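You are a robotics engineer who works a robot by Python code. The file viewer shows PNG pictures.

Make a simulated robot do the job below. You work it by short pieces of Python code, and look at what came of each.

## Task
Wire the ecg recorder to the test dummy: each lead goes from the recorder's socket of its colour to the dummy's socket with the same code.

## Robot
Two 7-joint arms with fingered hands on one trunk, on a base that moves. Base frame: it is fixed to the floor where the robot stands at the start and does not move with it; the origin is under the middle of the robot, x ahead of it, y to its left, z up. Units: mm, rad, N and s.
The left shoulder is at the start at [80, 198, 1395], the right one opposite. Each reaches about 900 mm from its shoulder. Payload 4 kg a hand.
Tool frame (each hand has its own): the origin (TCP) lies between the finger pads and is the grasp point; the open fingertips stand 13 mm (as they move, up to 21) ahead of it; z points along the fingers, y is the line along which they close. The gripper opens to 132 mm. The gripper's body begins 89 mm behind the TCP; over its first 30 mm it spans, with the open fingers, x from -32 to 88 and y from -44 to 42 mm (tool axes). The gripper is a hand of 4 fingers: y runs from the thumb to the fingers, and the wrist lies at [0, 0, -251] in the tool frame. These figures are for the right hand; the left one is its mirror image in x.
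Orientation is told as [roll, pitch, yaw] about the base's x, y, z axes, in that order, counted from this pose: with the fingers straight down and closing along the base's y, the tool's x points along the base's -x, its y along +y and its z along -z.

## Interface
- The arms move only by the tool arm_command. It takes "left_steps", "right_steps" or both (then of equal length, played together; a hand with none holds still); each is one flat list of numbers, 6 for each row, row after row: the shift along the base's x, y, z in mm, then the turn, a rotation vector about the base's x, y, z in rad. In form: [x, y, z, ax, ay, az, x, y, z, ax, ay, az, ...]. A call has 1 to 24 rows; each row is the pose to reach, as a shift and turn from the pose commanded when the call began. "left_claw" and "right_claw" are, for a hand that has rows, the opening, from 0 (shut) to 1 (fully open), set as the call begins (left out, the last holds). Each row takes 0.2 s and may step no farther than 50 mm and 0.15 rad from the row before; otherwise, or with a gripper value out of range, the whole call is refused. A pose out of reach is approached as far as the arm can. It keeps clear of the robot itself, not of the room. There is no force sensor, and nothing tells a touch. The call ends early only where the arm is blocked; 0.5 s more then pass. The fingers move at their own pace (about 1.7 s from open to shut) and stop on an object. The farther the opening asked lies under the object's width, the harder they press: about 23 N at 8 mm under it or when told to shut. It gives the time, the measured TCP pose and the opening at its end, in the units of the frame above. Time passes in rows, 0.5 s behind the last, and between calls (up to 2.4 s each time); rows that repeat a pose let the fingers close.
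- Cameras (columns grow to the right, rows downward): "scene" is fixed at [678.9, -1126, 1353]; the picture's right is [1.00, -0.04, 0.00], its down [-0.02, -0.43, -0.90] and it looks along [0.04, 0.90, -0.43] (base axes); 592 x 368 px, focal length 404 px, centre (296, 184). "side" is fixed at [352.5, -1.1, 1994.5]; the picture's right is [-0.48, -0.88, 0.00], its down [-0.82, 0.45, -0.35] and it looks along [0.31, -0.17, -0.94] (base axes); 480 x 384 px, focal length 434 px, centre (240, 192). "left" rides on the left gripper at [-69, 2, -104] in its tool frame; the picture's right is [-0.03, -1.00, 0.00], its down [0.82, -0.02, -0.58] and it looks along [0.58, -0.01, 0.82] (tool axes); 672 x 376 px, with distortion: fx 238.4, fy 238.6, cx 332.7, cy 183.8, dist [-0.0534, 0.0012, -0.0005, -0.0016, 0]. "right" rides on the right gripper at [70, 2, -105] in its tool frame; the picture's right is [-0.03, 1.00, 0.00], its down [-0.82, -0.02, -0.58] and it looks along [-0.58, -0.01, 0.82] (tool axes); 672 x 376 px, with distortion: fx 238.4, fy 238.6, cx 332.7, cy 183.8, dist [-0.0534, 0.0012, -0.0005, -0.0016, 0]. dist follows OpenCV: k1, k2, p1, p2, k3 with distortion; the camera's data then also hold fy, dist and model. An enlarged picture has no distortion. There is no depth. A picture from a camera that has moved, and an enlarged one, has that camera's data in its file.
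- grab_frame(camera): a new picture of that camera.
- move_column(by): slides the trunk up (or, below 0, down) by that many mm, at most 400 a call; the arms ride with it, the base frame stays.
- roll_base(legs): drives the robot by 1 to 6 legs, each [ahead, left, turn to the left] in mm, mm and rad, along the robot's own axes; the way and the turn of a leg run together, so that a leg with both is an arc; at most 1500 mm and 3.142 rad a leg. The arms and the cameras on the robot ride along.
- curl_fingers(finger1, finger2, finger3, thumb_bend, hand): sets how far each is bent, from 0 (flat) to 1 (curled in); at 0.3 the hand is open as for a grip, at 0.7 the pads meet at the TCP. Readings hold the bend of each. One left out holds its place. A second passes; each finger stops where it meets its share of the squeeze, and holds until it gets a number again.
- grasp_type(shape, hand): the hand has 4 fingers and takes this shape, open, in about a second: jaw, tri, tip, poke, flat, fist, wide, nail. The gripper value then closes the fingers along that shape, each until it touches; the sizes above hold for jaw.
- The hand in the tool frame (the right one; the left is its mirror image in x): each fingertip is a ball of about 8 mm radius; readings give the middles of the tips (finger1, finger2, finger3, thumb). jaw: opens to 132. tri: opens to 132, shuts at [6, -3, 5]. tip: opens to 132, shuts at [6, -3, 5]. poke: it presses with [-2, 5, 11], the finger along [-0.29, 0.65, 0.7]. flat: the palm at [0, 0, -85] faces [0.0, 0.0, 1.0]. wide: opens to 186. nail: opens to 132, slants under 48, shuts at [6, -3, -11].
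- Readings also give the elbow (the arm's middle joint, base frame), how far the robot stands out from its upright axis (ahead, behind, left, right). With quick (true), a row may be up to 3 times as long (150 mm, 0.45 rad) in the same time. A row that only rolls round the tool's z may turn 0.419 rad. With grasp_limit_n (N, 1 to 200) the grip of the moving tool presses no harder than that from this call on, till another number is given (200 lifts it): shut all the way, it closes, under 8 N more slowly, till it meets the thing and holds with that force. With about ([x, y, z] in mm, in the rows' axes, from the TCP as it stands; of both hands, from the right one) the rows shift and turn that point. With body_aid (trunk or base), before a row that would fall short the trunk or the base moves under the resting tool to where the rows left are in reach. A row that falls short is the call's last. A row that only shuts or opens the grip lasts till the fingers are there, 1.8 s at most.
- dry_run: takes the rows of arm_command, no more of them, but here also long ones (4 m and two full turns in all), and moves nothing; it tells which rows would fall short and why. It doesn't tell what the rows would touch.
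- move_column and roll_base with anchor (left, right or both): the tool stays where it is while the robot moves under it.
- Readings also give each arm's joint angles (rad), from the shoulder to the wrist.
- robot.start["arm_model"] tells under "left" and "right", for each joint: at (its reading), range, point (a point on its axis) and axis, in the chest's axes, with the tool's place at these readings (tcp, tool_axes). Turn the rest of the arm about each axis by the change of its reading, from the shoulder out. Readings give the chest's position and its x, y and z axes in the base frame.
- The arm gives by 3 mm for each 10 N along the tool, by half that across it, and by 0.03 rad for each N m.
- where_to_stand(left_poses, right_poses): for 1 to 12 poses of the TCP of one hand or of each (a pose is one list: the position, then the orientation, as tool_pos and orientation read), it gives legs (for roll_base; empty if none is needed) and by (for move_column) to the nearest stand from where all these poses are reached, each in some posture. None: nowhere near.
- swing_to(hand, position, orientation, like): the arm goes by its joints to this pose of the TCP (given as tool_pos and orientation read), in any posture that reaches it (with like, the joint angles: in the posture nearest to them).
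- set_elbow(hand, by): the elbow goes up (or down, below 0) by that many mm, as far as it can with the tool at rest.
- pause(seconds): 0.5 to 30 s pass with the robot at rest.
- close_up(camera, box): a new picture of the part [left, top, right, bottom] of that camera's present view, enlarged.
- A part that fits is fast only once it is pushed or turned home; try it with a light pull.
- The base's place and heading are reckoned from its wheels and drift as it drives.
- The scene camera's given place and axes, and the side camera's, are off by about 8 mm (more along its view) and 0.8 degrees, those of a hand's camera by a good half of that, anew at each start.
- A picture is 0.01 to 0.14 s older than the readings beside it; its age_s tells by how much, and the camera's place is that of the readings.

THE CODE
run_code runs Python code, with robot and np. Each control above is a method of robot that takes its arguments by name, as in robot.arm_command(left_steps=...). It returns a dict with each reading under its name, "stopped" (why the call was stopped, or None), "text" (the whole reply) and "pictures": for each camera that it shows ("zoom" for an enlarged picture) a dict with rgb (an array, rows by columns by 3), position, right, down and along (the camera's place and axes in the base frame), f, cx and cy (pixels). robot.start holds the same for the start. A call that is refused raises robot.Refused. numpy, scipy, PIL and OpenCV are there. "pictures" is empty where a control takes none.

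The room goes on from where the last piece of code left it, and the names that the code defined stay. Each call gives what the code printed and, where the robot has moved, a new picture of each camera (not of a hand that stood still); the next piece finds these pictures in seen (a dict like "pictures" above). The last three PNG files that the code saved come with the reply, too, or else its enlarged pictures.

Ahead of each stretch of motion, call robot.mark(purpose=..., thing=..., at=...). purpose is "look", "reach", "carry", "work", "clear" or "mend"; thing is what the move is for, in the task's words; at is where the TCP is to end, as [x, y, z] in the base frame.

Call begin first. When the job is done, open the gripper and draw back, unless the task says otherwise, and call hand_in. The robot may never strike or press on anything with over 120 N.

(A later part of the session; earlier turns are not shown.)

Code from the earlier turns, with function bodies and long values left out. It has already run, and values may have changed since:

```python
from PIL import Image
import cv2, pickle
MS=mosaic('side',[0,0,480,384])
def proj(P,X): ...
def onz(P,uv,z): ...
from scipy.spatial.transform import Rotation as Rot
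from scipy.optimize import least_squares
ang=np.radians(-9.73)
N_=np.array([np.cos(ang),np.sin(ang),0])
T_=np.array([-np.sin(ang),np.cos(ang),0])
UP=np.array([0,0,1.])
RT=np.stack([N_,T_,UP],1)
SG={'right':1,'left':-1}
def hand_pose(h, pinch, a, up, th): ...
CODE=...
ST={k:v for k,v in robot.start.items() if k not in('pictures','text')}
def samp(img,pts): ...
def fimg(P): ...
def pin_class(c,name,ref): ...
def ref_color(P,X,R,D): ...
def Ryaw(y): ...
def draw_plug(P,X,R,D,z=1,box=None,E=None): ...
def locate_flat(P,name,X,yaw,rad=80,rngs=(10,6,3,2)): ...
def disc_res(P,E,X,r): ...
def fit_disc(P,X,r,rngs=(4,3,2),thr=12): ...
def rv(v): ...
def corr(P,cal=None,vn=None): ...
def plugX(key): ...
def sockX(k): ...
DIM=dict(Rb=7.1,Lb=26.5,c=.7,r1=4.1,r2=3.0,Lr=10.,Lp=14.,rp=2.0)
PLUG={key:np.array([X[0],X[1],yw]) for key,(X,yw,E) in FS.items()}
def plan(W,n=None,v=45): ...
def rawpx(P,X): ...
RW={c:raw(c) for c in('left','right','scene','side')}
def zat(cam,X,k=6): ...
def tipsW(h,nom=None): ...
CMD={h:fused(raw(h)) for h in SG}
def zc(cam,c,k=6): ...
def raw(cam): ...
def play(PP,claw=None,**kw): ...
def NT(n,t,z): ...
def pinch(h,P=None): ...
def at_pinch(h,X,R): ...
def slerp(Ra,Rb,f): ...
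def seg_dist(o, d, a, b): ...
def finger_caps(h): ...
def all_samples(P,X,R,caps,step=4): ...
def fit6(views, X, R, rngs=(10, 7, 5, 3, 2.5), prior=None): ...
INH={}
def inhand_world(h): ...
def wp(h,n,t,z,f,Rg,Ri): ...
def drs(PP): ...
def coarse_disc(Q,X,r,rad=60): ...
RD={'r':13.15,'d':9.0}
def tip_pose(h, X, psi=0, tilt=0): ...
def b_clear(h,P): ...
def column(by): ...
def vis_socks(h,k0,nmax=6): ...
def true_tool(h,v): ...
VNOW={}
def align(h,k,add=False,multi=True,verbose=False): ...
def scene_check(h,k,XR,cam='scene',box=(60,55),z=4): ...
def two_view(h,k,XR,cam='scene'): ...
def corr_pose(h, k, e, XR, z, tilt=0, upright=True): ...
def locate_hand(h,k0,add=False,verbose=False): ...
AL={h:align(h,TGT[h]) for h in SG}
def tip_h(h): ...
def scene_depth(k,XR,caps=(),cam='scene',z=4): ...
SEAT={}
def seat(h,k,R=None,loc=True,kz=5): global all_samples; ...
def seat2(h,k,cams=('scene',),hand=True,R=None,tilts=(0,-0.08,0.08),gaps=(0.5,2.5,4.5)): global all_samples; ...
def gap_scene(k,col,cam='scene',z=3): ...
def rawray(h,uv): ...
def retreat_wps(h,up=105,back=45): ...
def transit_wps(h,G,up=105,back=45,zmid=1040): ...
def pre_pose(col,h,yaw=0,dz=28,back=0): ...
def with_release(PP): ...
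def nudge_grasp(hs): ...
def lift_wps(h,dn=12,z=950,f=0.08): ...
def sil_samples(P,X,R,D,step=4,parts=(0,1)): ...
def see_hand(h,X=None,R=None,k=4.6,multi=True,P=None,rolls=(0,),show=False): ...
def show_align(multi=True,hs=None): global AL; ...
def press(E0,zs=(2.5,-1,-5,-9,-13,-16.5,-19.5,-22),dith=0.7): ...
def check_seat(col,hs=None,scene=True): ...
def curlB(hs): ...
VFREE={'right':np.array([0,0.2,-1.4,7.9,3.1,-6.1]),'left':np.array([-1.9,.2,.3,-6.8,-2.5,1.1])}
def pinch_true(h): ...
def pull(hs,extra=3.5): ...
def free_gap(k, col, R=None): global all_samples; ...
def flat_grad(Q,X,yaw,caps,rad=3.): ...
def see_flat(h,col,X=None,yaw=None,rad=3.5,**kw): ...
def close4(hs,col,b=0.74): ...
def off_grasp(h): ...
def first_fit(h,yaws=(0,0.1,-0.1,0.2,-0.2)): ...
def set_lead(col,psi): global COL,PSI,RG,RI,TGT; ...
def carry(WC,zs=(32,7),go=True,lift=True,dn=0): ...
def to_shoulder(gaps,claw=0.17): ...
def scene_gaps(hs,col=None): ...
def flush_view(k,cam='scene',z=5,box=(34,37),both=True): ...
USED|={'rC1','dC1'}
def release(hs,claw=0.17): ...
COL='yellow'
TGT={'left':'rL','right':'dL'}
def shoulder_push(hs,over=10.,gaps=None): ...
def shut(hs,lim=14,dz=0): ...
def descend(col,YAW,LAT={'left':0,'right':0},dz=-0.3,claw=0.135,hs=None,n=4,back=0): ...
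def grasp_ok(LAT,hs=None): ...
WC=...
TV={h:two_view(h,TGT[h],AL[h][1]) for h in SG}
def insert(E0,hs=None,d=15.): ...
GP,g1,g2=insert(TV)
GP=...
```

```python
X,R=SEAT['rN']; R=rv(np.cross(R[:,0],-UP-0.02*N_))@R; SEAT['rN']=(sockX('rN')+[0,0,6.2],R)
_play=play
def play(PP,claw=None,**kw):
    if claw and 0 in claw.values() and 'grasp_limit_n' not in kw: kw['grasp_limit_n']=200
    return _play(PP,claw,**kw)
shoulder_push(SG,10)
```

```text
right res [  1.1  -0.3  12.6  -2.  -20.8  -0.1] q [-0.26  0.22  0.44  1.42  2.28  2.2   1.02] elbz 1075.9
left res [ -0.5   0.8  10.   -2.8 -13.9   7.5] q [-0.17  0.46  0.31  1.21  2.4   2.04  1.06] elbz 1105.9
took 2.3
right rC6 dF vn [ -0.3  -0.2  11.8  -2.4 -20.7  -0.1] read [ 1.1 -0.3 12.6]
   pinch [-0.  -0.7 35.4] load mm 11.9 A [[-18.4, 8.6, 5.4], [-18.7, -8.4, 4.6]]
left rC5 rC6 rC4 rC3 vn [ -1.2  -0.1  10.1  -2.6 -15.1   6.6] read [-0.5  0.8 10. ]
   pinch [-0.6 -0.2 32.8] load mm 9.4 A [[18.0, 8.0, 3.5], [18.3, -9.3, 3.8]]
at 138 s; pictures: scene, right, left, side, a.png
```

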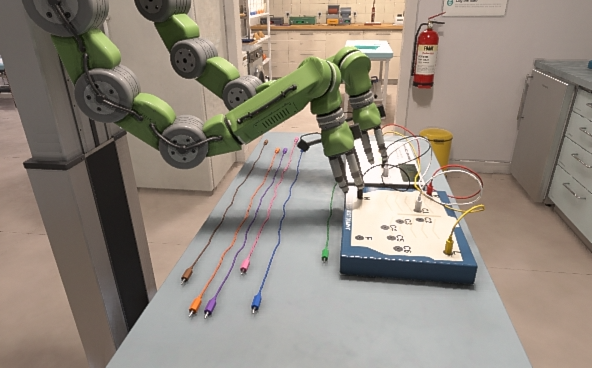

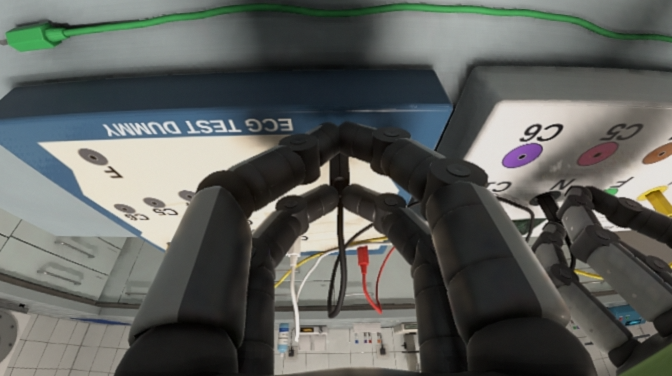

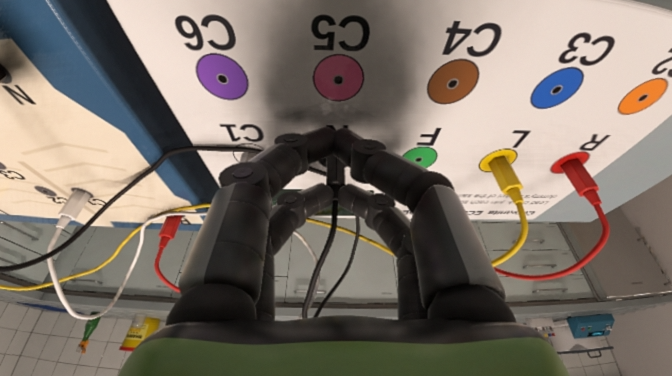

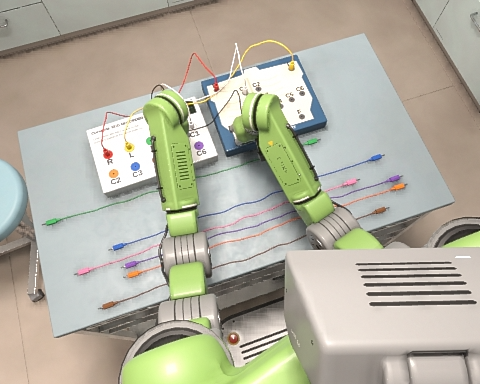

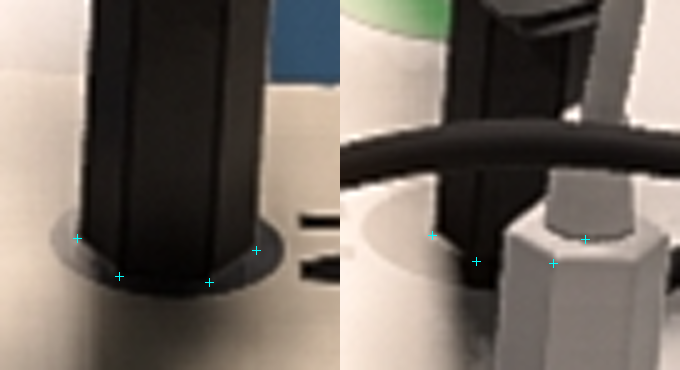

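```python
USED|={'rN','dN'}
o=pull(SG,2.5)
if min(o.values())>0.4:
    release(SG)
    Xg,Rg=plugX(('green','right')); Mg=Xg-Rg[:,0]*13; print(Mg@RT)
    Rv=hand_pose('right',Mg,-UP,-N_,np.pi/2)[1]
    def vert(M,z,yaw=0): return (np.array([M[0],M[1],880.4+z+5]),Ryaw(yaw)@Rv)   # z: height of ball centres over table
    GL=pre_pose('green','left',np.radians(-6))
    WR=retreat_wps('right',60,60)+[(vert(Mg-N_*15+T_*50,110)[0],slerp(CMD['right'][1],Rv,.7)),vert(Mg,45)]
    PP=plan({'right':WR,'left':transit_wps('left',GL,85,60,1035)}); d=drs(PP); print(len(PP['left']),d)
    if 'every row' in d[0]:
        robot.mark(purpose='reach',thing='green lead',at=WR[-1][0].round().tolist()); play(PP,claw={'right':0.05})
        Image.fromarray(np.hstack([flush_view(k,z=4) for k in('dN','rN')])).save('b.png')
        SEE={'right':see_flat('right','green')}; Image.fromarray(SEE['right'][2]).save('a.png')
```

```text
right res [ 0.5  0.7 -1.3 -0.2  1.9 -1.7] q [-0.26  0.22  0.46  1.42  2.25  2.25  0.99] elbz 1076.5
left res [-0.3  1.1 -0.4  0.2  5.5  6. ] q [-0.17  0.46  0.33  1.21  2.38  2.08  1.03] elbz 1105.0
right rC6 dF vn [-0.4  0.2 -1.3  1.4  1.1 -0.6] read [ 0.5  0.7 -1.3]
   arm held back by 1.3 pinch z 36.2
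left rC5 rC6 rC4 rC3 vn [-1.1 -0.4 -0.8 -0.1  3.7  6.6] read [-0.3  1.1 -0.4]
   arm held back by 1.5 pinch z 33.5
right open 22.2
left open 23.3
[ 814.52 -321.    886.48]
22 ['every row is in reach']
right res [-1.5  1.3  0.8 -0.3 -2.9 -2.6] q [0.13 0.16 0.67 1.14 2.11 2.57 0.4 ] elbz 1099.3
left res [-1.4 -0.6  1.2 -2.9 -3.5  2.4] q [ 0.09  0.01  0.87  0.5   1.39  1.57 -0.34] elbz 1105.8
right green d [2.1 6.4 0.4] zsize 1.7 yaw -0.9 66 0.09 pinch in plug [-7.  16.3 39. ]
at 145 s; pictures: scene, right, left, side, b.png, a.png
```

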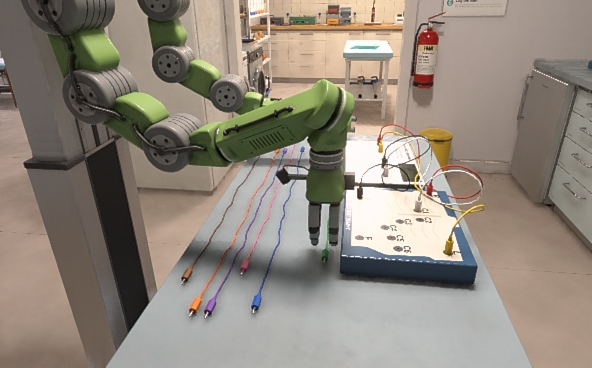

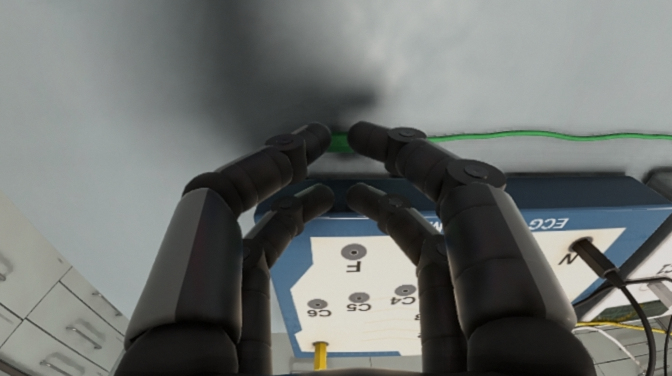

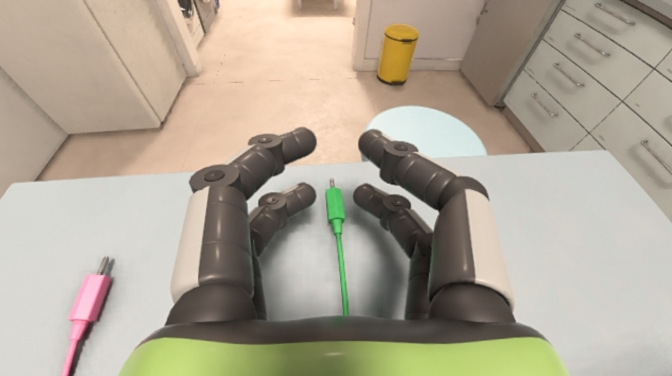

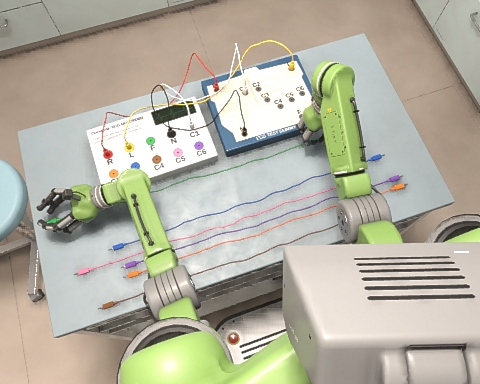

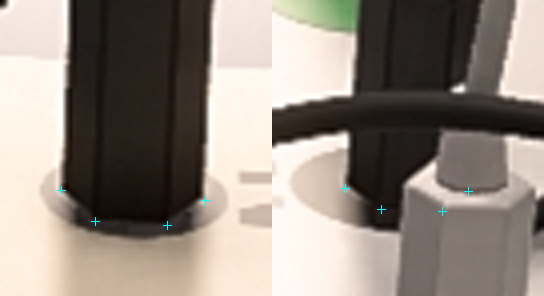

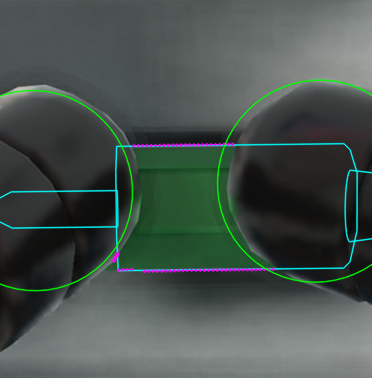

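```python
M0=Mg+N_*1.8
robot.mark(purpose='work',thing='green lead: slide its plug clear of the dummy',at=vert(M0-N_*50,12.5)[0].round().tolist())
rows=[vert(M0,30),vert(M0,17),vert(M0,12.5),vert(M0-N_*8,12.3,0.02),vert(M0-N_*22+T_*1,12.3,0.06),vert(M0-N_*38+T_*3,12.3,0.1),vert(M0-N_*52+T_*5,12.3,0.12),vert(M0-N_*50+T_*5,28,0.12),vert(M0-N_*50+T_*5,55,0.14)]
print(drs({'right':rows})); play({'right':rows})
RW['scene']=raw('scene'); Pg=zat('scene',Mg-N_*45,5); Image.fromarray(Pg['rgb']).save('a.png')
```

```text
['every row is in reach']
right res [-1.6  1.4  1.3 -2.2  4.5 -8.8] q [ 0.13 -0.09  0.89  1.22  1.98  2.71  0.14] elbz 1092.9
at 147 s; pictures: scene, right, side, a.png
```

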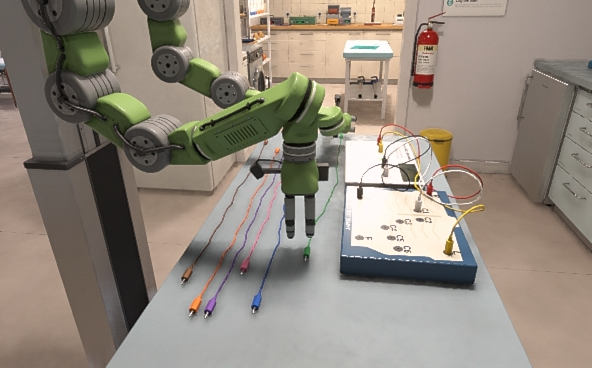

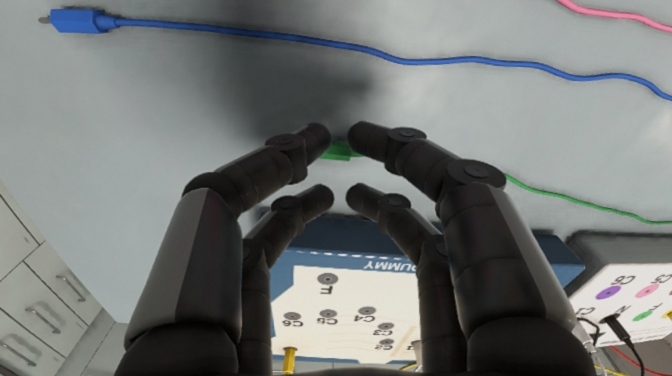

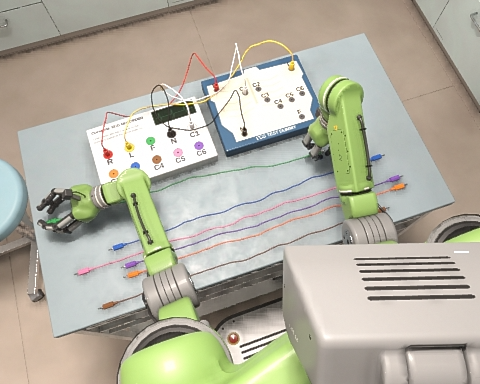

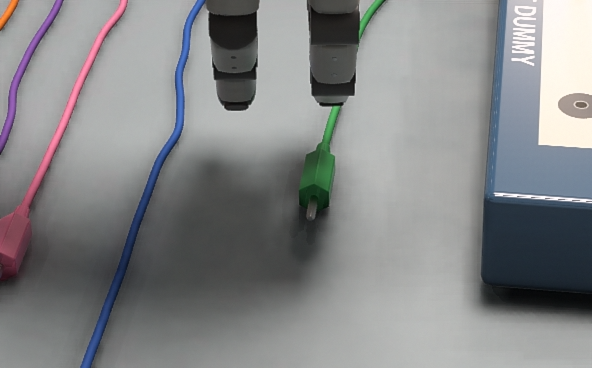

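```python
def relocate(col,h,X,yaw,cam='scene',rad=40):
    RW[cam]=raw(cam); Q=corr(zat(cam,X+Ryaw(yaw)@[-13,0,0])); out=[locate_flat(Q,col,X,yaw+dy,rad,(5,3,2)) for dy in (-.3,-.15,0,.15,.3)]
    X2,yw,E,e=max(out,key=lambda o:len(o[2])*(1-min(o[3],1))); PLUG[col,h]=np.array([X2[0],X2[1],yw]); print(col,h,(X2@RT).round(1),round(np.degrees(yw-ang)+90*SG[h],1),len(E),round(e,2)); return draw_plug(Q,X2,Ryaw(yw),DIM,2,(70,70))
im=relocate('green','right',Xg-N_*42+T_*3,PLUG['green','right'][2]); Image.fromarray(im).save('b.png')
YAW={'left':np.radians(-6),'right':0}
G=pre_pose('green','right'); a=CMD['right']
W={'right':[at_pinch('right',pinch('right',G)+[0,0,50]-N_*5,slerp(a[1],G[1],0.45)),(G[0]+[0,0,25],slerp(a[1],G[1],0.9)),G]}
PP=plan(W); d=drs(PP); print(len(PP['right']),d)
if 'every row' in d[0]:
    robot.mark(purpose='reach',thing='green lead',at=G[0].round().tolist()); play(PP,claw={'right':0.17})
    SEE={h:see_flat(h,'green') for h in SG}; Image.fromarray(np.hstack([SEE[h][2] for h in SG])).save('a.png')
```

```text
green right [ 777.8 -330.1  886.5] -0.6 66 0.13
16 ['every row is in reach']
right res [-0.1  0.9  0.2 -5.3 -1.7 -8.4] q [-0.42  0.16  0.9   0.23  1.11  2.38 -0.47] elbz 1135.9
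right green d [ 0.3 -1.1 -0.2] zsize -0.7 yaw -0.0 236 0.27 pinch in plug [-22.7  -0.   30.2]
left green d [1.2 0.7 0.1] zsize 0.4 yaw -1.1 223 0.24 pinch in plug [-22.5   1.7  30. ]
at 151 s; pictures: scene, right, side, b.png, a.png
```

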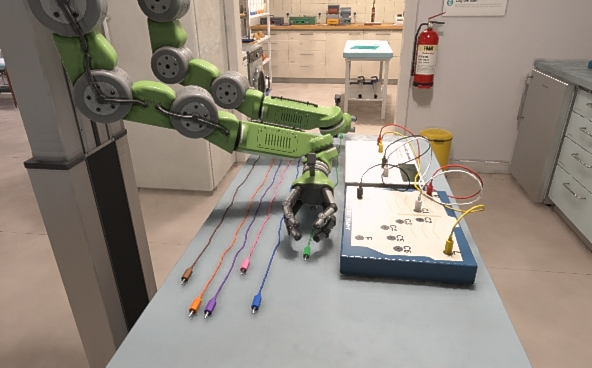

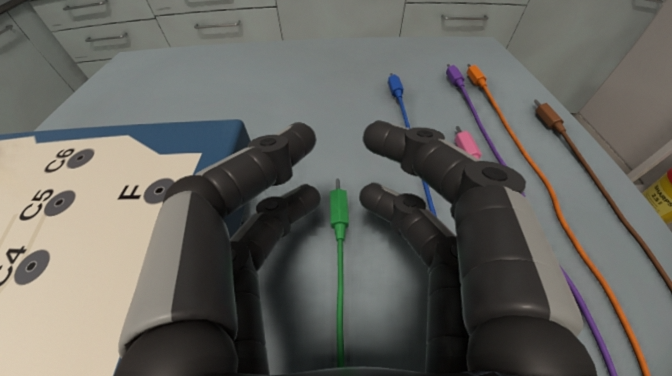

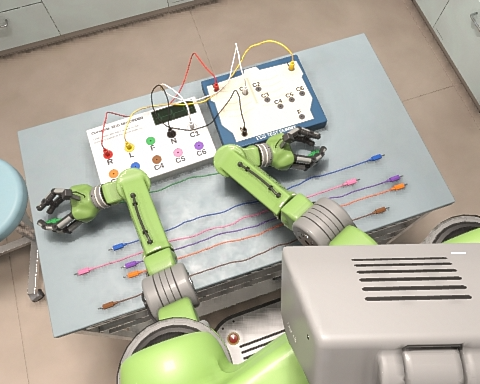

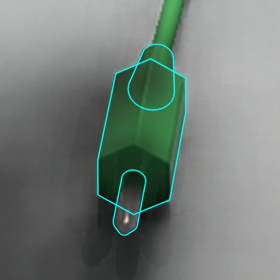

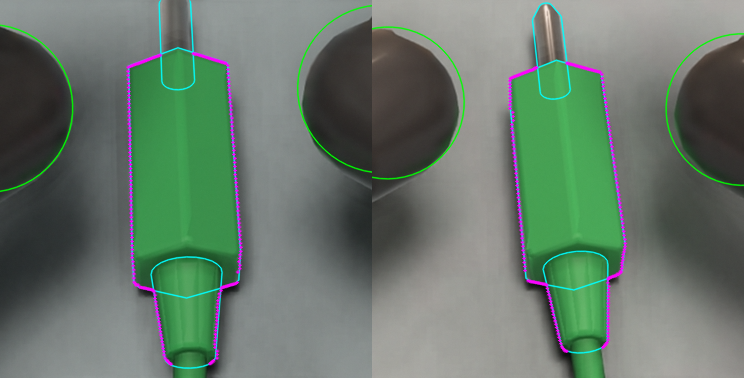

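```python
LAT={'left':0,'right':-0.7}
descend('green',YAW,LAT,back=0.3)
LAT={'left':0,'right':0}
if grasp_ok(LAT):
    shut(SG); Image.fromarray(np.hstack([first_fit(h) for h in SG])).save('a.png')
else: Image.fromarray(np.hstack([SEE[h][2] for h in SG])).save('a.png')
```

```text
right res [ 0.5  2.2  0.5 -6.8 -1.8 -8.6] q [-0.42  0.22  0.74  0.28  1.16  2.33 -0.39] elbz 1118.8
left res [-0.8  1.1  1.  -6.3 -1.7  4.1] q [ 0.1   0.08  0.8   0.42  1.38  1.54 -0.25] elbz 1106.7
right green d [-0.7 -0.8 -0. ] zsize -0.1 yaw -0.4 258 0.65 pinch in plug [-22.9  -0.4   1.3]
   off [-1.44 -0.15 -0.2 ]
left green d [-0.4 -1.3 -0.2] zsize -0.6 yaw -1.5 230 0.75 pinch in plug [-21.   -1.4   2.2]
   off [ 1.04 -0.55  0.11]
right res [-0.3  2.4  0.2 -7.2 -1.2 -9.2] q [-0.42  0.22  0.74  0.28  1.16  2.33 -0.39] elbz 1119.7
left res [-0.3  0.2  1.  -5.6 -3.2  4.8] q [ 0.09  0.09  0.79  0.42  1.38  1.54 -0.24] elbz 1106.7
right [[18.4, 4.4, 4.1], [-17.9, 12.0, 5.1], [-17.6, -12.1, 5.1], [18.1, -5.8, 3.8]]
left [[-18.5, 6.2, 3.6], [18.2, 12.2, 5.3], [17.6, -11.8, 4.5], [-18.7, -4.3, 3.8]]
right inl 109/131 along -20.4 ecc 2.0 theta 69.3 side 0.9 roll -4 tip [-7.54  1.14 37.97]
left inl 132/163 along -20.2 ecc 0.9 theta 72.7 side 2.8 roll -5 tip [ 8.62  1.68 37.83]
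at 154 s; pictures: scene, right, left, side, a.png
```

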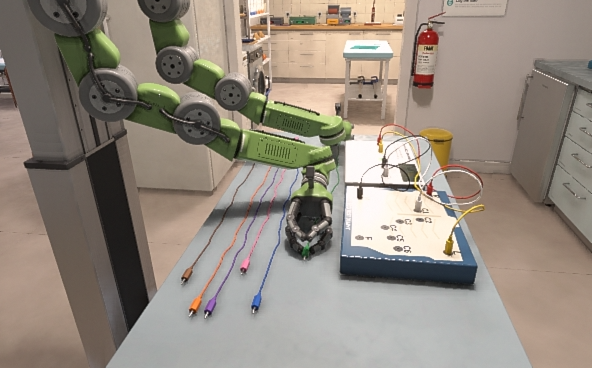

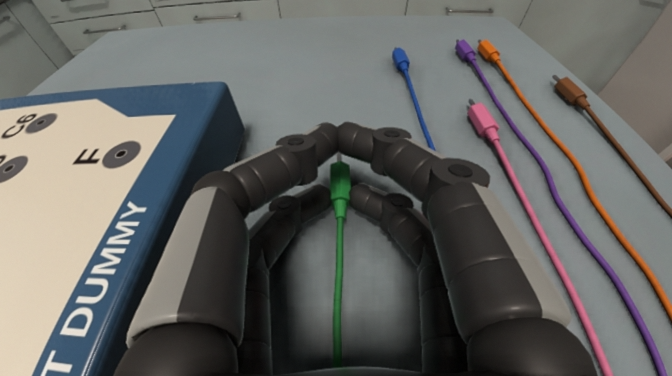

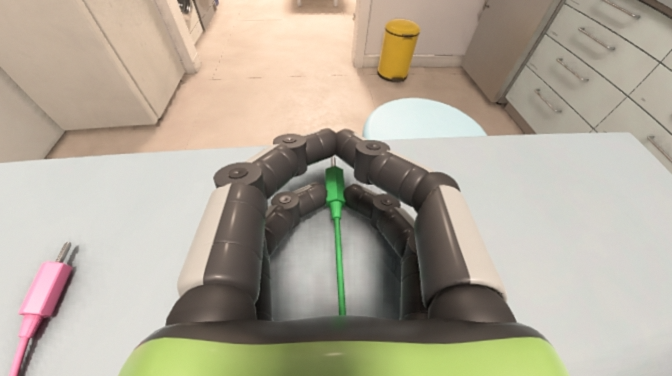

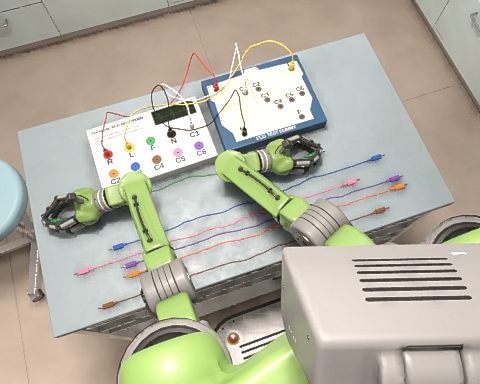

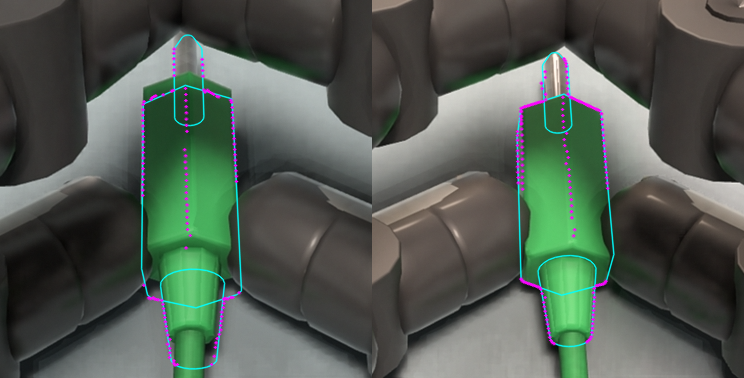

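```python
def first_fit(h,yaws=(0,0.1,-0.1,0.2,-0.2)):
    X,R=SEE[h][0],Ryaw(SEE[h][1]); c=tipsW(h)[[1,2]].mean(0); RW[h]=raw(h); P=zat(h,c+R@[9,0,-2],4.6); Q=corr(P); caps=finger_caps(h); out=[]
    for yw in yaws:
        for al in (19.5,21.5,23.5,25):
            for ro in ((0,0.2,-0.2) if abs(yw)<0.15 else (0,)):
                Rs=R@rv([0,0,yw]); out.append(fit6([(Q,caps)],c+Rs@[al,0,-2],Rs@rv([ro,0,0]),rngs=(9,5,3),prior=lambda Xn,Rn:np.array([(Rn.T@(c-Xn))[1],np.linalg.norm((Rn.T@(c-Xn))[1:])-2,Rn[2,0]/0.03])))
    o=max(out,key=lambda o:o[3]-0.3*(o[4]-o[3])); return see_hand(h,o[0],o[1],P=P)[0][:,150:522]
Image.fromarray(first_fit('right')).save('a.png')
set_lead('green',{'left':0.0,'right':1.15})
WC={'left':[(880,335,1055,.55),(972,195,1080,1),(965,113,1060,1)],'right':[(790,-325,1040,.55),(825,-335,1040,1),(860,-322,1015,1)]}
ok=carry(WC,go=False,dn=0)
```

```text
right inl 107/130 along -20.4 ecc 2.2 theta 69.2 side 0.9 roll -4 tip [-7.57  1.14 38.  ]
25 ['every row is in reach'] max sep 720 start 720
at 154 s; pictures: scene, side, a.png
```

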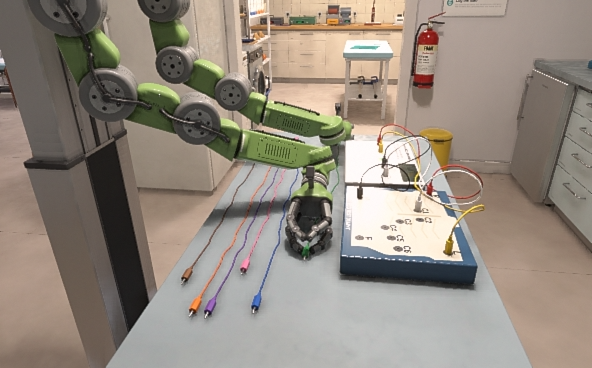

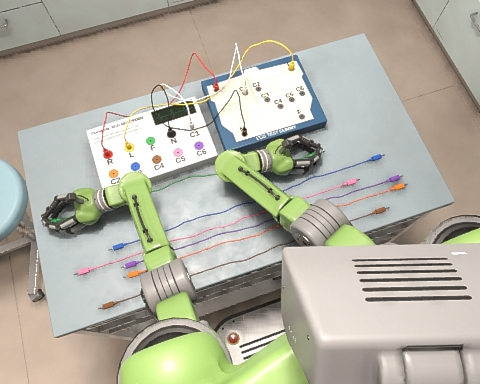

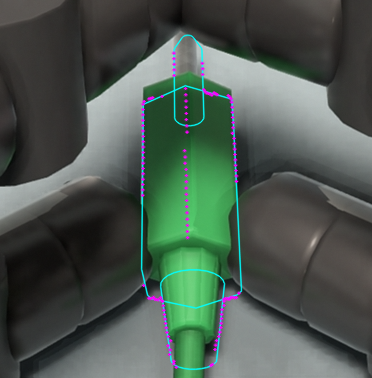

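```python
def colscore(Q,X,R,caps,col):
    S=all_samples(Q,X,R,caps,3); S=S[(S[:,0]<2)&~((S[:,0]==0)&(S[:,2]==S[:,1]+6)&False)]; img=fimg(Q)
    Ssil,_=sil_samples(Q,X,R,DIM,3); keep=np.array([np.abs(Ssil[:,4:6]-s[4:6]).sum(1).min()<0.01 for s in S]); S=S[keep]
    if col in('white','black') or len(S)==0: return 0
    ref=ref_color(Q,X,R,DIM); f=lambda d:pin_class(samp(img,(S[:,4:6]+d*S[:,6:8])[None]),col,ref)[0]
    return (f(-5)-f(4)).mean()
def see_hand(h,X=None,R=None,k=4.6,multi=True,P=None,starts=None,show=False):
    if X is None: X,R=inhand_world(h)
    RW[h]=raw(h); P=P or zat(h,X+R@[-13,0,0],k); Q=corr(P); caps=finger_caps(h); c=tipsW(h)[[1,2]].mean(0); out=[]; p,Rt=CMD[h]
    def geo(Xn,Rn):
        a=Rt.T@Rn[:,0]; u=np.cross([0,1,0],a); u*=np.sign(u[0]*SG[h])/np.linalg.norm(u); m=Rt.T@(c-Xn); return m@a,m@u,m@np.cross(a,u),np.degrees(np.arctan2(a[2],a[0]*SG[h]))
    def prior(Xn,Rn):
        al,ec,la,th=geo(Xn,Rn); return np.array([la/1.0,(ec-2)/1.0,(th-72)/3])
    if starts is None:
        starts=[]
        for pv,yw,dx in [(0,0,0),(0.07,0,0),(-0.07,0,0),(0,0.08,0),(0,-0.08,0),(0,0,1.5),(0,0,-1.5),(0,0,3),(0,0,-3)]:
            Rs=R@rv([0,pv,yw]); starts.append((c+Rs@(R.T@(X-c))+Rs[:,0]*dx,Rs))
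    out=[fit6([(Q,caps)],Xs,Rs,rngs=(8,5,3,2.5),prior=prior) for Xs,Rs in starts]
    sc=[o[3]-0.3*(o[4]-o[3])-1.5*(prior(o[0],o[1])**2).sum()+150*colscore(Q,o[0],o[1],caps,COL) for o in out]; od=np.argsort(sc)[::-1]
    if show: print([(int(sc[i]),np.round(geo(out[i][0],out[i][1]),1).tolist()) for i in od[:6]])
    X,R,Es,ni,n=out[od[0]]; INH[h]=(Rt.T@(X-p),Rt.T@R); a=INH[h][1][:,0]; al,ec,la,th=geo(X,R)
    print(h,f'inl {ni}/{n} along {al:.1f} ecc {ec:.1f} theta {th:.1f} side {np.degrees(np.arcsin(a[1])):.1f} roll {np.degrees(np.arcsin(INH[h][1][1,2])):.0f} tip',INH[h][0]+a*DIM['Lp'])
    return draw_plug(Q,X,R,DIM,1,None,Es[0][0]),P
def first_fit(h,yaws=(0,0.1,-0.1,0.2,-0.2),show=False):
    X,R=SEE[h][0],Ryaw(SEE[h][1]); c=tipsW(h)[[1,2]].mean(0); st=[]
    for yw in yaws:
        for al in (19.5,21.5,23.5,25):
            for ro in ((0,0.2,-0.2) if abs(yw)<0.15 else (0,)):
                Rs=R@rv([0,0,yw]); st.append((c+Rs@[al,0,-2],Rs@rv([ro,0,0])))
    return see_hand(h,c+R@[22,0,-2],R,starts=st,show=show)[0][:,150:522]
Image.fromarray(first_fit('right',show=True)).save('a.png')
```

```text
[(242, [-22.8, 1.3, -0.3, 72.2]), (242, [-22.9, 1.5, -0.3, 71.9]), (241, [-23.1, 1.9, -0.3, 71.4]), (240, [-22.9, 1.4, -0.3, 72.1]), (222, [-22.6, -0.0, -0.2, 75.6]), (212, [-23.1, 1.8, -0.4, 71.1])]
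right inl 104/138 along -22.8 ecc 1.3 theta 72.2 side 0.9 roll 4 tip [-7.74  0.78 40.56]
at 154 s; pictures: a.png
```

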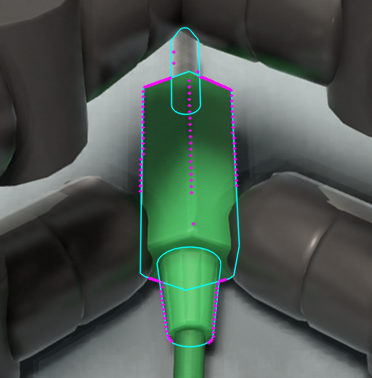

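```python
set_lead('green',{'left':0.0,'right':1.15})
if carry(WC,dn=0): show_align()
```

```text
25 ['every row is in reach'] max sep 720 start 720
left res [-0.5  1.   1.1  1.5 -0.5 -0.7] q [-0.08  0.34  0.58  1.06  2.37  2.06  0.95] elbz 1121.4
right res [-0.4  0.3  0.4  2.2  3.4 -8. ] q [ 0.27  0.25  0.86  0.78  2.62  2.29 -0.59] elbz 1148.2
right dC6 vn [-0.4  0.5 -0.2  1.9  4.  -7.9] read [-0.4  0.3  0.4]
right inl 120/130 along -22.9 ecc 1.0 theta 71.7 side 0.3 roll 3 tip [-7.2   0.48 40.42]
   TIP-SOCK (n,t,z) [-0.5  -0.2   6.73] axis [0.001, -0.01]
   B clear [4.7 5.2]
left rC4 rC5 rC3 rC6 rC2 vn [-1.4  0.1  0.9  0.9 -1.6 -1.6] read [-0.5  1.   1.1]
left inl 130/153 along -20.7 ecc 1.7 theta 71.6 side 1.7 roll -6 tip [ 8.58  1.03 38.32]
   TIP-SOCK (n,t,z) [-1.22  0.56  7.46] axis [-0.018, 0.02]
   B clear [2.8 3. ]
at 161 s; pictures: scene, right, left, side, a.png
```

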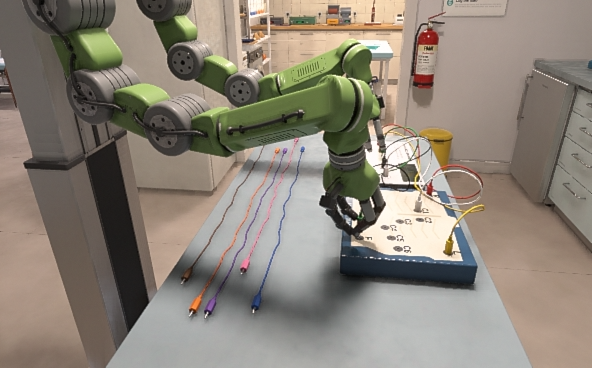

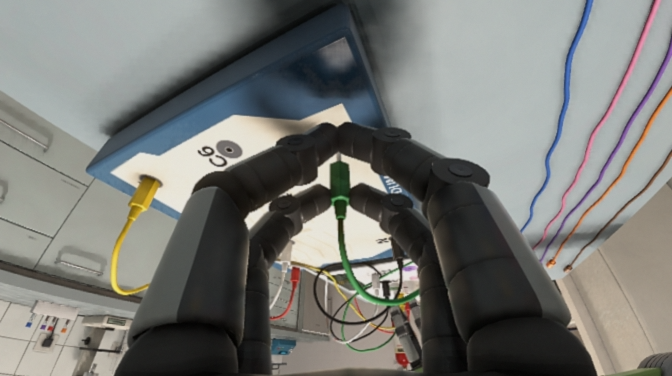

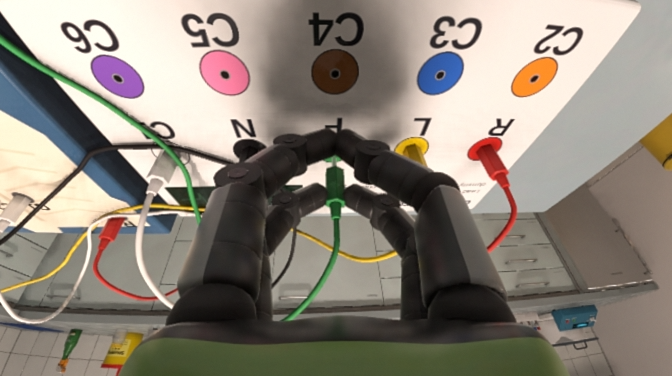

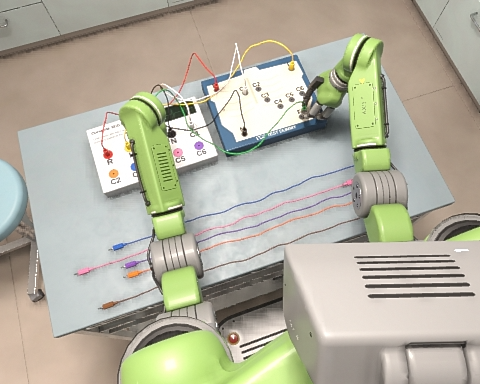

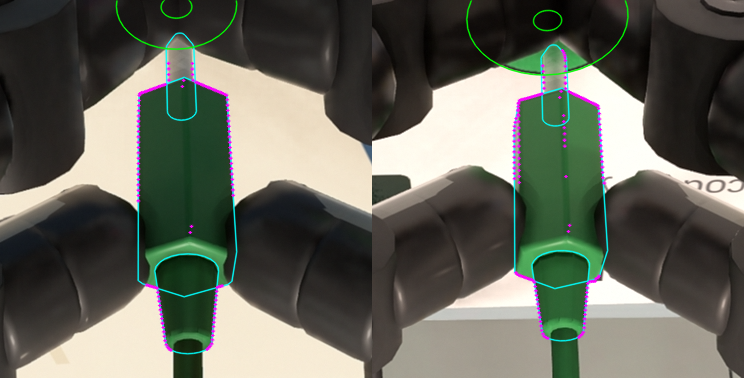

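```python
RES=0.25
def rectify(Q,c,half,z):
    g=np.arange(-half,half+1e-6,RES); Wd=NT(0,0,z)+(c[0]+g[:,None,None])*N_+(c[1]+g[None,:,None])*T_; uv=proj(Q,Wd)
    H,W=Q['rgb'].shape[:2]; inside=(uv[...,0]>1)&(uv[...,0]<W-1)&(uv[...,1]>1)&(uv[...,1]<H-1)
    return samp(fimg(Q),uv).mean(-1),inside
def hp(g): 
    g=np.log(g+15); return (cv2.GaussianBlur(g,(0,0),1.5)-cv2.GaussianBlur(g,(0,0),7)).astype(np.float32)
fimg(MS); QS0=corr(MS); ZT=924.4; FEAT=[]
for (n0,n1,t0,t1) in((858,1035,-42,260),(858,1075,-366,-86)):
    c=((n0+n1)/2,(t0+t1)/2); half=160; g,_=rectify(QS0,c,half,ZT); Hh=hp(g); gg=np.arange(-half,half+1e-6,RES)
    mask=((abs(gg)[:,None]<(n1-n0)/2)&(abs(gg)[None]<(t1-t0)/2)).astype(np.uint8)
    for x,y in cv2.goodFeaturesToTrack(Hh,70,0.02,int(13/RES),mask=mask,blockSize=21)[:,0]:
        cc=(c[0]+gg[int(y)],c[1]+gg[int(x)]); FEAT.append((cc,hp(rectify(QS0,cc,12,ZT)[0])[12:-12,12:-12]))
print(len(FEAT))
def tex_obs(h,v,k0,rad=250):
    Q0=corr(RW[h],None,v); caps=finger_caps(h); cand=[]
    for cc,T in FEAT:
        X=NT(cc[0],cc[1],ZT); d=X-Q0['position']; L=np.linalg.norm(d)
        if d@Q0['along']<30 or np.linalg.norm(X-sockX(k0))>rad or -d[2]/L<0.35 or any(np.linalg.norm(X-sockX(k))<20 for k in USED|{k0}): continue
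        u=rawpx(RW[h],X-v[:3])
        if 12<u[0]<660 and 8<u[1]<280 and all(seg_dist(Q0['position'],(d/L)[None],a,b)[0][0]>r+2 for a,b,r in caps): cand.append((cc,T,X,u))
    out=[]; views=[]
    for cc,T,X,u in cand:
        P=next((P for P,c in views if abs(c[0]-u[0])<65 and abs(c[1]-u[1])<30),None)
        if P is None: P=zc(h,u,3); views.append((P,u))
        Q=corr(P,None,v); fimg(P); Q['_f']=P['_f']; g,ins=rectify(Q,cc,15,ZT)
        if ins.mean()<0.9: continue
        m=cv2.matchTemplate(hp(g)[12:-12,12:-12],T,cv2.TM_CCOEFF_NORMED); j,i=np.unravel_index(m.argmax(),m.shape)
        if m.max()<0.8 or not(0<i<m.shape[1]-1 and 0<j<m.shape[0]-1): continue
        sp=lambda a,b,c:0.5*(a-c)/(a-2*b+c); dj=j+sp(*m[j-1:j+2,i])-(m.shape[0]-1)/2; di=i+sp(*m[j,i-1:i+2])-(m.shape[1]-1)/2
        out.append((P,X,proj(Q,X+(dj*N_+di*T_)*RES)))
    return out
def locate_hand(h,k0,add=False,verbose=False,tex=True):
    RW[h]=raw(h); f=RW[h]['fused']; ob=[]
    pr=np.r_[f[0]-CMD[h][0],Rot.from_matrix(f[1]@CMD[h][1].T).as_rotvec()*1e3]
    for k in vis_socks(h,k0):
        try:
            X=sockX(k); P=zat(h,X-pr[:3]); Q=corr(P,None,pr); X1=coarse_disc(Q,X,RD[k[0]],30); X2,r,E,e=fit_disc(Q,X1,RD[k[0]],(6,4,2),thr=6)
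        except Exception as e: continue
        if len(E)>(25 if k==k0 else 45) and abs(r/RD[k[0]]-1)<0.03 and np.linalg.norm(X2-X)<5: ob.append((k,P,E))
    to=tex_obs(h,pr,k0) if tex and len(ob)<4 else []
    def res(v):
        r=[disc_res(corr(P,None,v[:6]),E,sockX(k)+(0 if k==k0 else np.r_[v[7+2*i:9+2*i],0]),RD[k[0]]+v[6])*0.8 for i,(k,P,E) in enumerate(ob)]
        r+=[(onz(corr(P,None,v[:6]),uv,ZT)-X)[:2]/0.15 for P,X,uv in to]
        return np.concatenate(r+[(v[:6]-pr+np.r_[0.7,0.5,0.3,0,0,0])/[1.0,1.0,.8,2.5,2.5,3],[v[6]/0.04],v[7:]/0.12])
    s=least_squares(res,np.r_[pr,np.zeros(1+2*len(ob))],loss='soft_l1',f_scale=1.5); v=s.x
    te=np.median([np.linalg.norm(onz(corr(P,None,v[:6]),uv,ZT)-X) for P,X,uv in to]) if to else 0
    print(h,' '.join(o[0] for o in ob),f'+{len(to)} marks ({te:.2f})','vn',v[:6].round(1),'read',pr[:3].round(1))
    return v[:6]
show_align(hs=['right']); tv=two_view('right','dF',AL['right'][1],cam='side'); Image.fromarray(tv[2]).save('b.png')
```

```text
99
right dC6 +6 marks (0.03) vn [-0.7  0.3 -0.1  1.5  3.4 -7.1] read [-0.4  0.3  0.4]
right inl 120/130 along -22.8 ecc 1.0 theta 71.8 side 0.4 roll 2 tip [-7.2   0.5  40.38]
   TIP-SOCK (n,t,z) [-0.77 -0.48  6.88] axis [0.002, -0.008]
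   B clear [4.7 5.2]
   2view right 6 TIP-SOCK [-0.68 -0.32  6.55] axis [-0.001, -0.016] disc px [-0.24  0.14]
at 161 s; pictures: a.png, b.png
```

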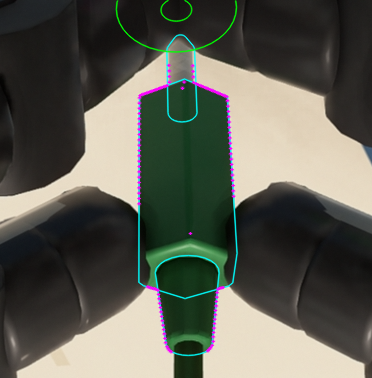

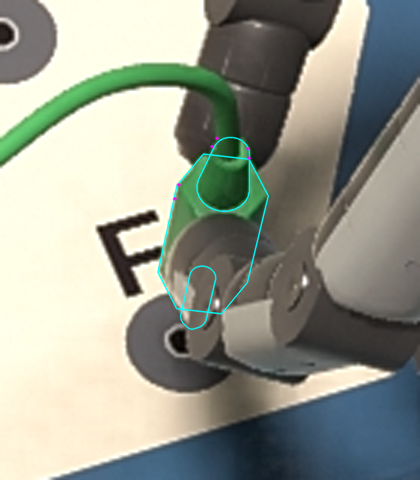

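```python
import inspect
GP,g1,g2=insert(AL); print(GP,g1,g2)
```

```text
right res [-1.6  1.   6.2  3.7 -3.9 -6.5] q [ 0.28  0.26  0.8   0.78  2.68  2.22 -0.56] elbz 1140.0
left res [ -0.4   0.2   6.7  -4.4 -11.6  -1.4] q [-0.07  0.32  0.54  1.08  2.45  1.96  1.  ] elbz 1108.0
right  +2 marks (0.04) vn [-1.6  0.1  5.6  4.2 -2.3 -6.2] read [-1.6  1.   6.2]
   gap about 6.1 load 5.7 B [9.1 9.6]
left rF rC4 rC5 rC3 rC6 rC2 +0 marks (0.00) vn [ -1.2  -0.1   6.2  -3.8 -12.   -1.7] read [-0.4  0.2  6.7]
   gap about 5.7 load 5.3 B [6.4 6.4]
right  +2 marks (0.04) vn [-1.6  0.1  5.6  4.2 -2.3 -6.2] read [-1.6  1.   6.2]
   SEAT dF gap 5.69 tilt [0.006, -0.01] inl 128 130 [(3.3, 98), (3.6, 105), (3.9, 71), (5.7, 127), (5.7, 128)] pinch (n,t,z) [-1.  -1.3 27.7]
   tips [ 9.1 19.6 19.7  9.6]
left rC4 rC5 rC3 rC6 rC2 +0 marks (0.00) vn [ -1.2  -0.1   6.2  -3.8 -12.1  -1.8] read [-0.4  0.2  6.7]
   SEAT rF gap 5.88 tilt [-0.006, 0.005] inl 137 143 [(1.3, 73), (3.2, 114), (7.9, 113), (5.9, 136), (5.9, 137)] pinch (n,t,z) [-1.3 -0.3 26.1]
   tips [ 6.4 18.1 18.1  6.4]
{'right': np.float64(5.69217161919039), 'left': np.float64(5.875965836508158)} {'right': np.float64(6.054523981094758), 'left': np.float64(5.72280063258047)} {'right': np.float64(5.69217161919039), 'left': np.float64(5.875965836508158)}
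at 163 s; pictures: scene, right, left, side, a.png
```

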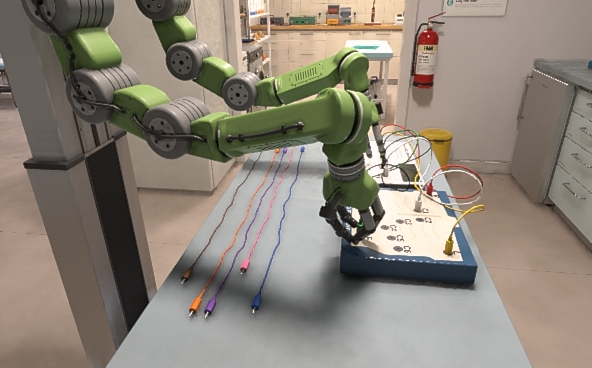

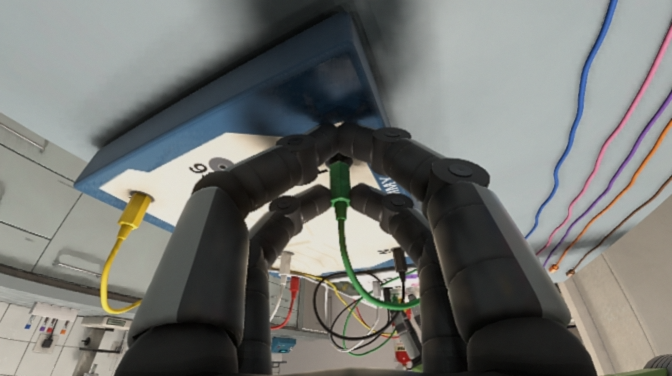

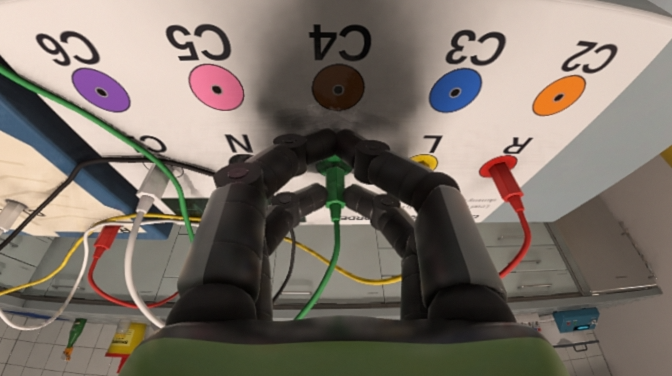

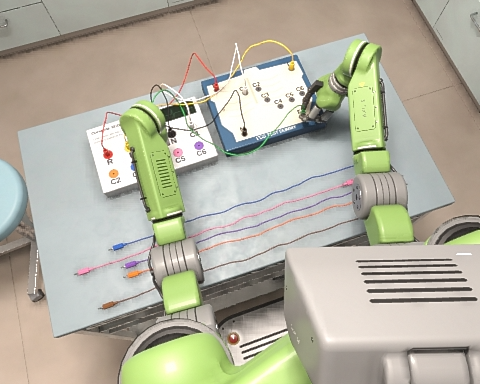

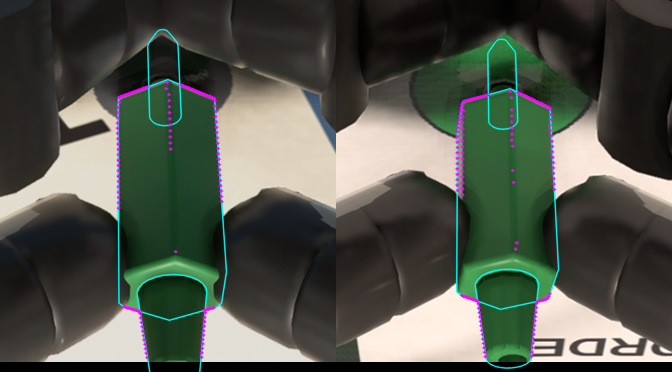

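```python
GP=to_shoulder(GP); print(GP)
```

```text
right res [ 0.2  0.9 -0.5  1.2  1.6 -4. ] q [ 0.27  0.27  0.84  0.77  2.63  2.28 -0.6 ] elbz 1147.1
left res [-1.2  0.6  0.4  4.1 -0.3  5.6] q [-0.05  0.33  0.57  1.07  2.44  2.04  0.95] elbz 1119.2
right dF +6 marks (0.14) vn [-0.4  0.6 -0.2  0.3  2.3 -4.5] read [ 0.2  0.9 -0.5]
   SEAT dF gap 5.1 tilt [-0.003, -0.005] inl 156 177 [(-0.7, 96), (3.0, 135), (4.7, 132), (5.1, 156), (5.1, 154)] pinch (n,t,z) [ 0.2  0.1 39.4]
   tips [19.9 31.7 31.2 20.8]
left rF rC4 rC5 rC3 rC6 rC2 +0 marks (0.00) vn [-1.5  0.2 -0.3  4.1 -1.4  6.1] read [-1.2  0.6  0.4]
   SEAT rF gap 5.4 tilt [-0.018, -0.004] inl 197 198 [(0.5, 125), (3.6, 135), (5.3, 175), (5.4, 197), (5.4, 197)] pinch (n,t,z) [-0.4  0.2 38.7]
   tips [19.2 30.8 30.7 19.9]
{'right': np.float64(5.09509094283419), 'left': np.float64(5.395250194522305)}
at 164 s; pictures: scene, right, left, side, a.png
```

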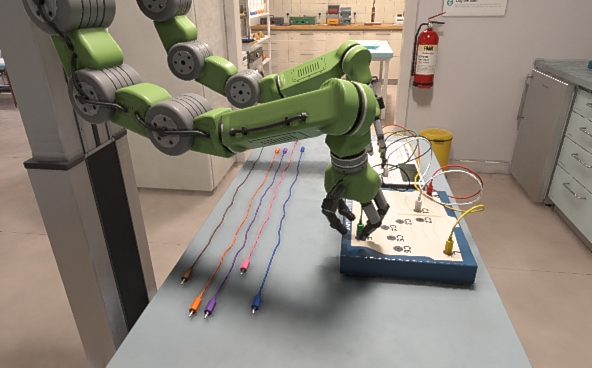

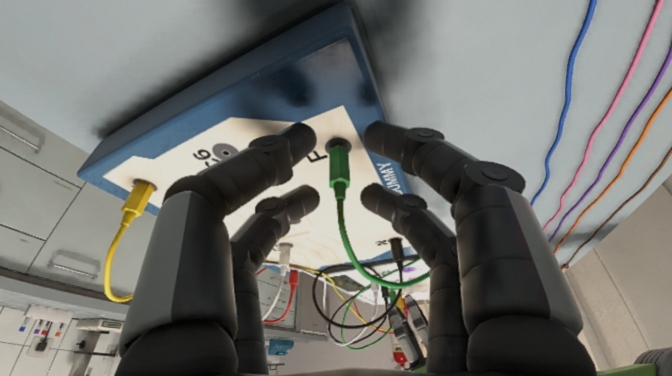

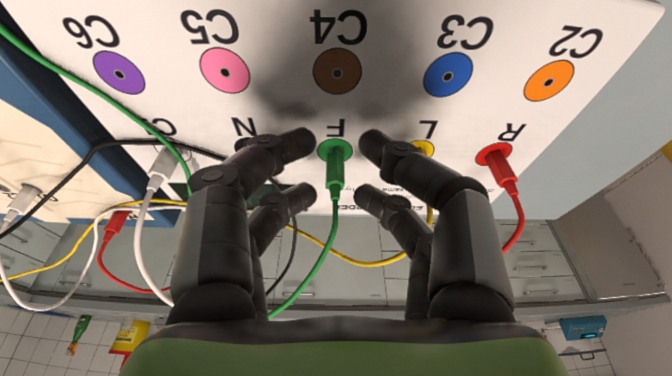

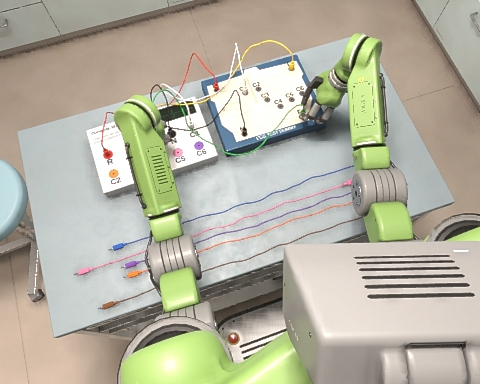

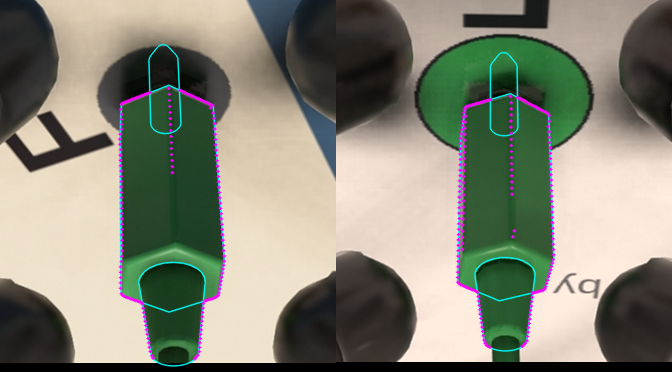

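```python
print(shoulder_push(SG,10))
```

```text
right res [  0.5   1.4   9.2   3.9 -10.3  -3. ] q [ 0.28  0.28  0.8   0.77  2.67  2.24 -0.58] elbz 1143.8
left res [ -0.4   0.8  10.   -7.  -19.2   5.6] q [-0.05  0.33  0.54  1.08  2.47  1.98  0.98] elbz 1112.5
took 2.3
right dC6 +4 marks (0.03) vn [ 0.2  1.2  9.1  4.5 -9.6 -3.5] read [0.5 1.4 9.2]
   pinch [ 0.4  0.5 32.6] load mm 9.3 A [[-17.8, 7.6, 5.1], [-17.5, -8.8, 4.9]]
left rC4 rC5 rC3 rC6 rC2 +0 marks (0.00) vn [ -0.7   0.3  10.1  -6.7 -18.6   5.1] read [-0.4  0.8 10. ]
   pinch [-0.4  0.2 33.9] load mm 10.4 A [[17.9, 9.1, 5.5], [18.5, -8.2, 5.5]]
{'right': np.float64(32.597358527671076), 'left': np.float64(33.890449480694315)}
at 167 s; pictures: scene, right, left, side, a.png
```

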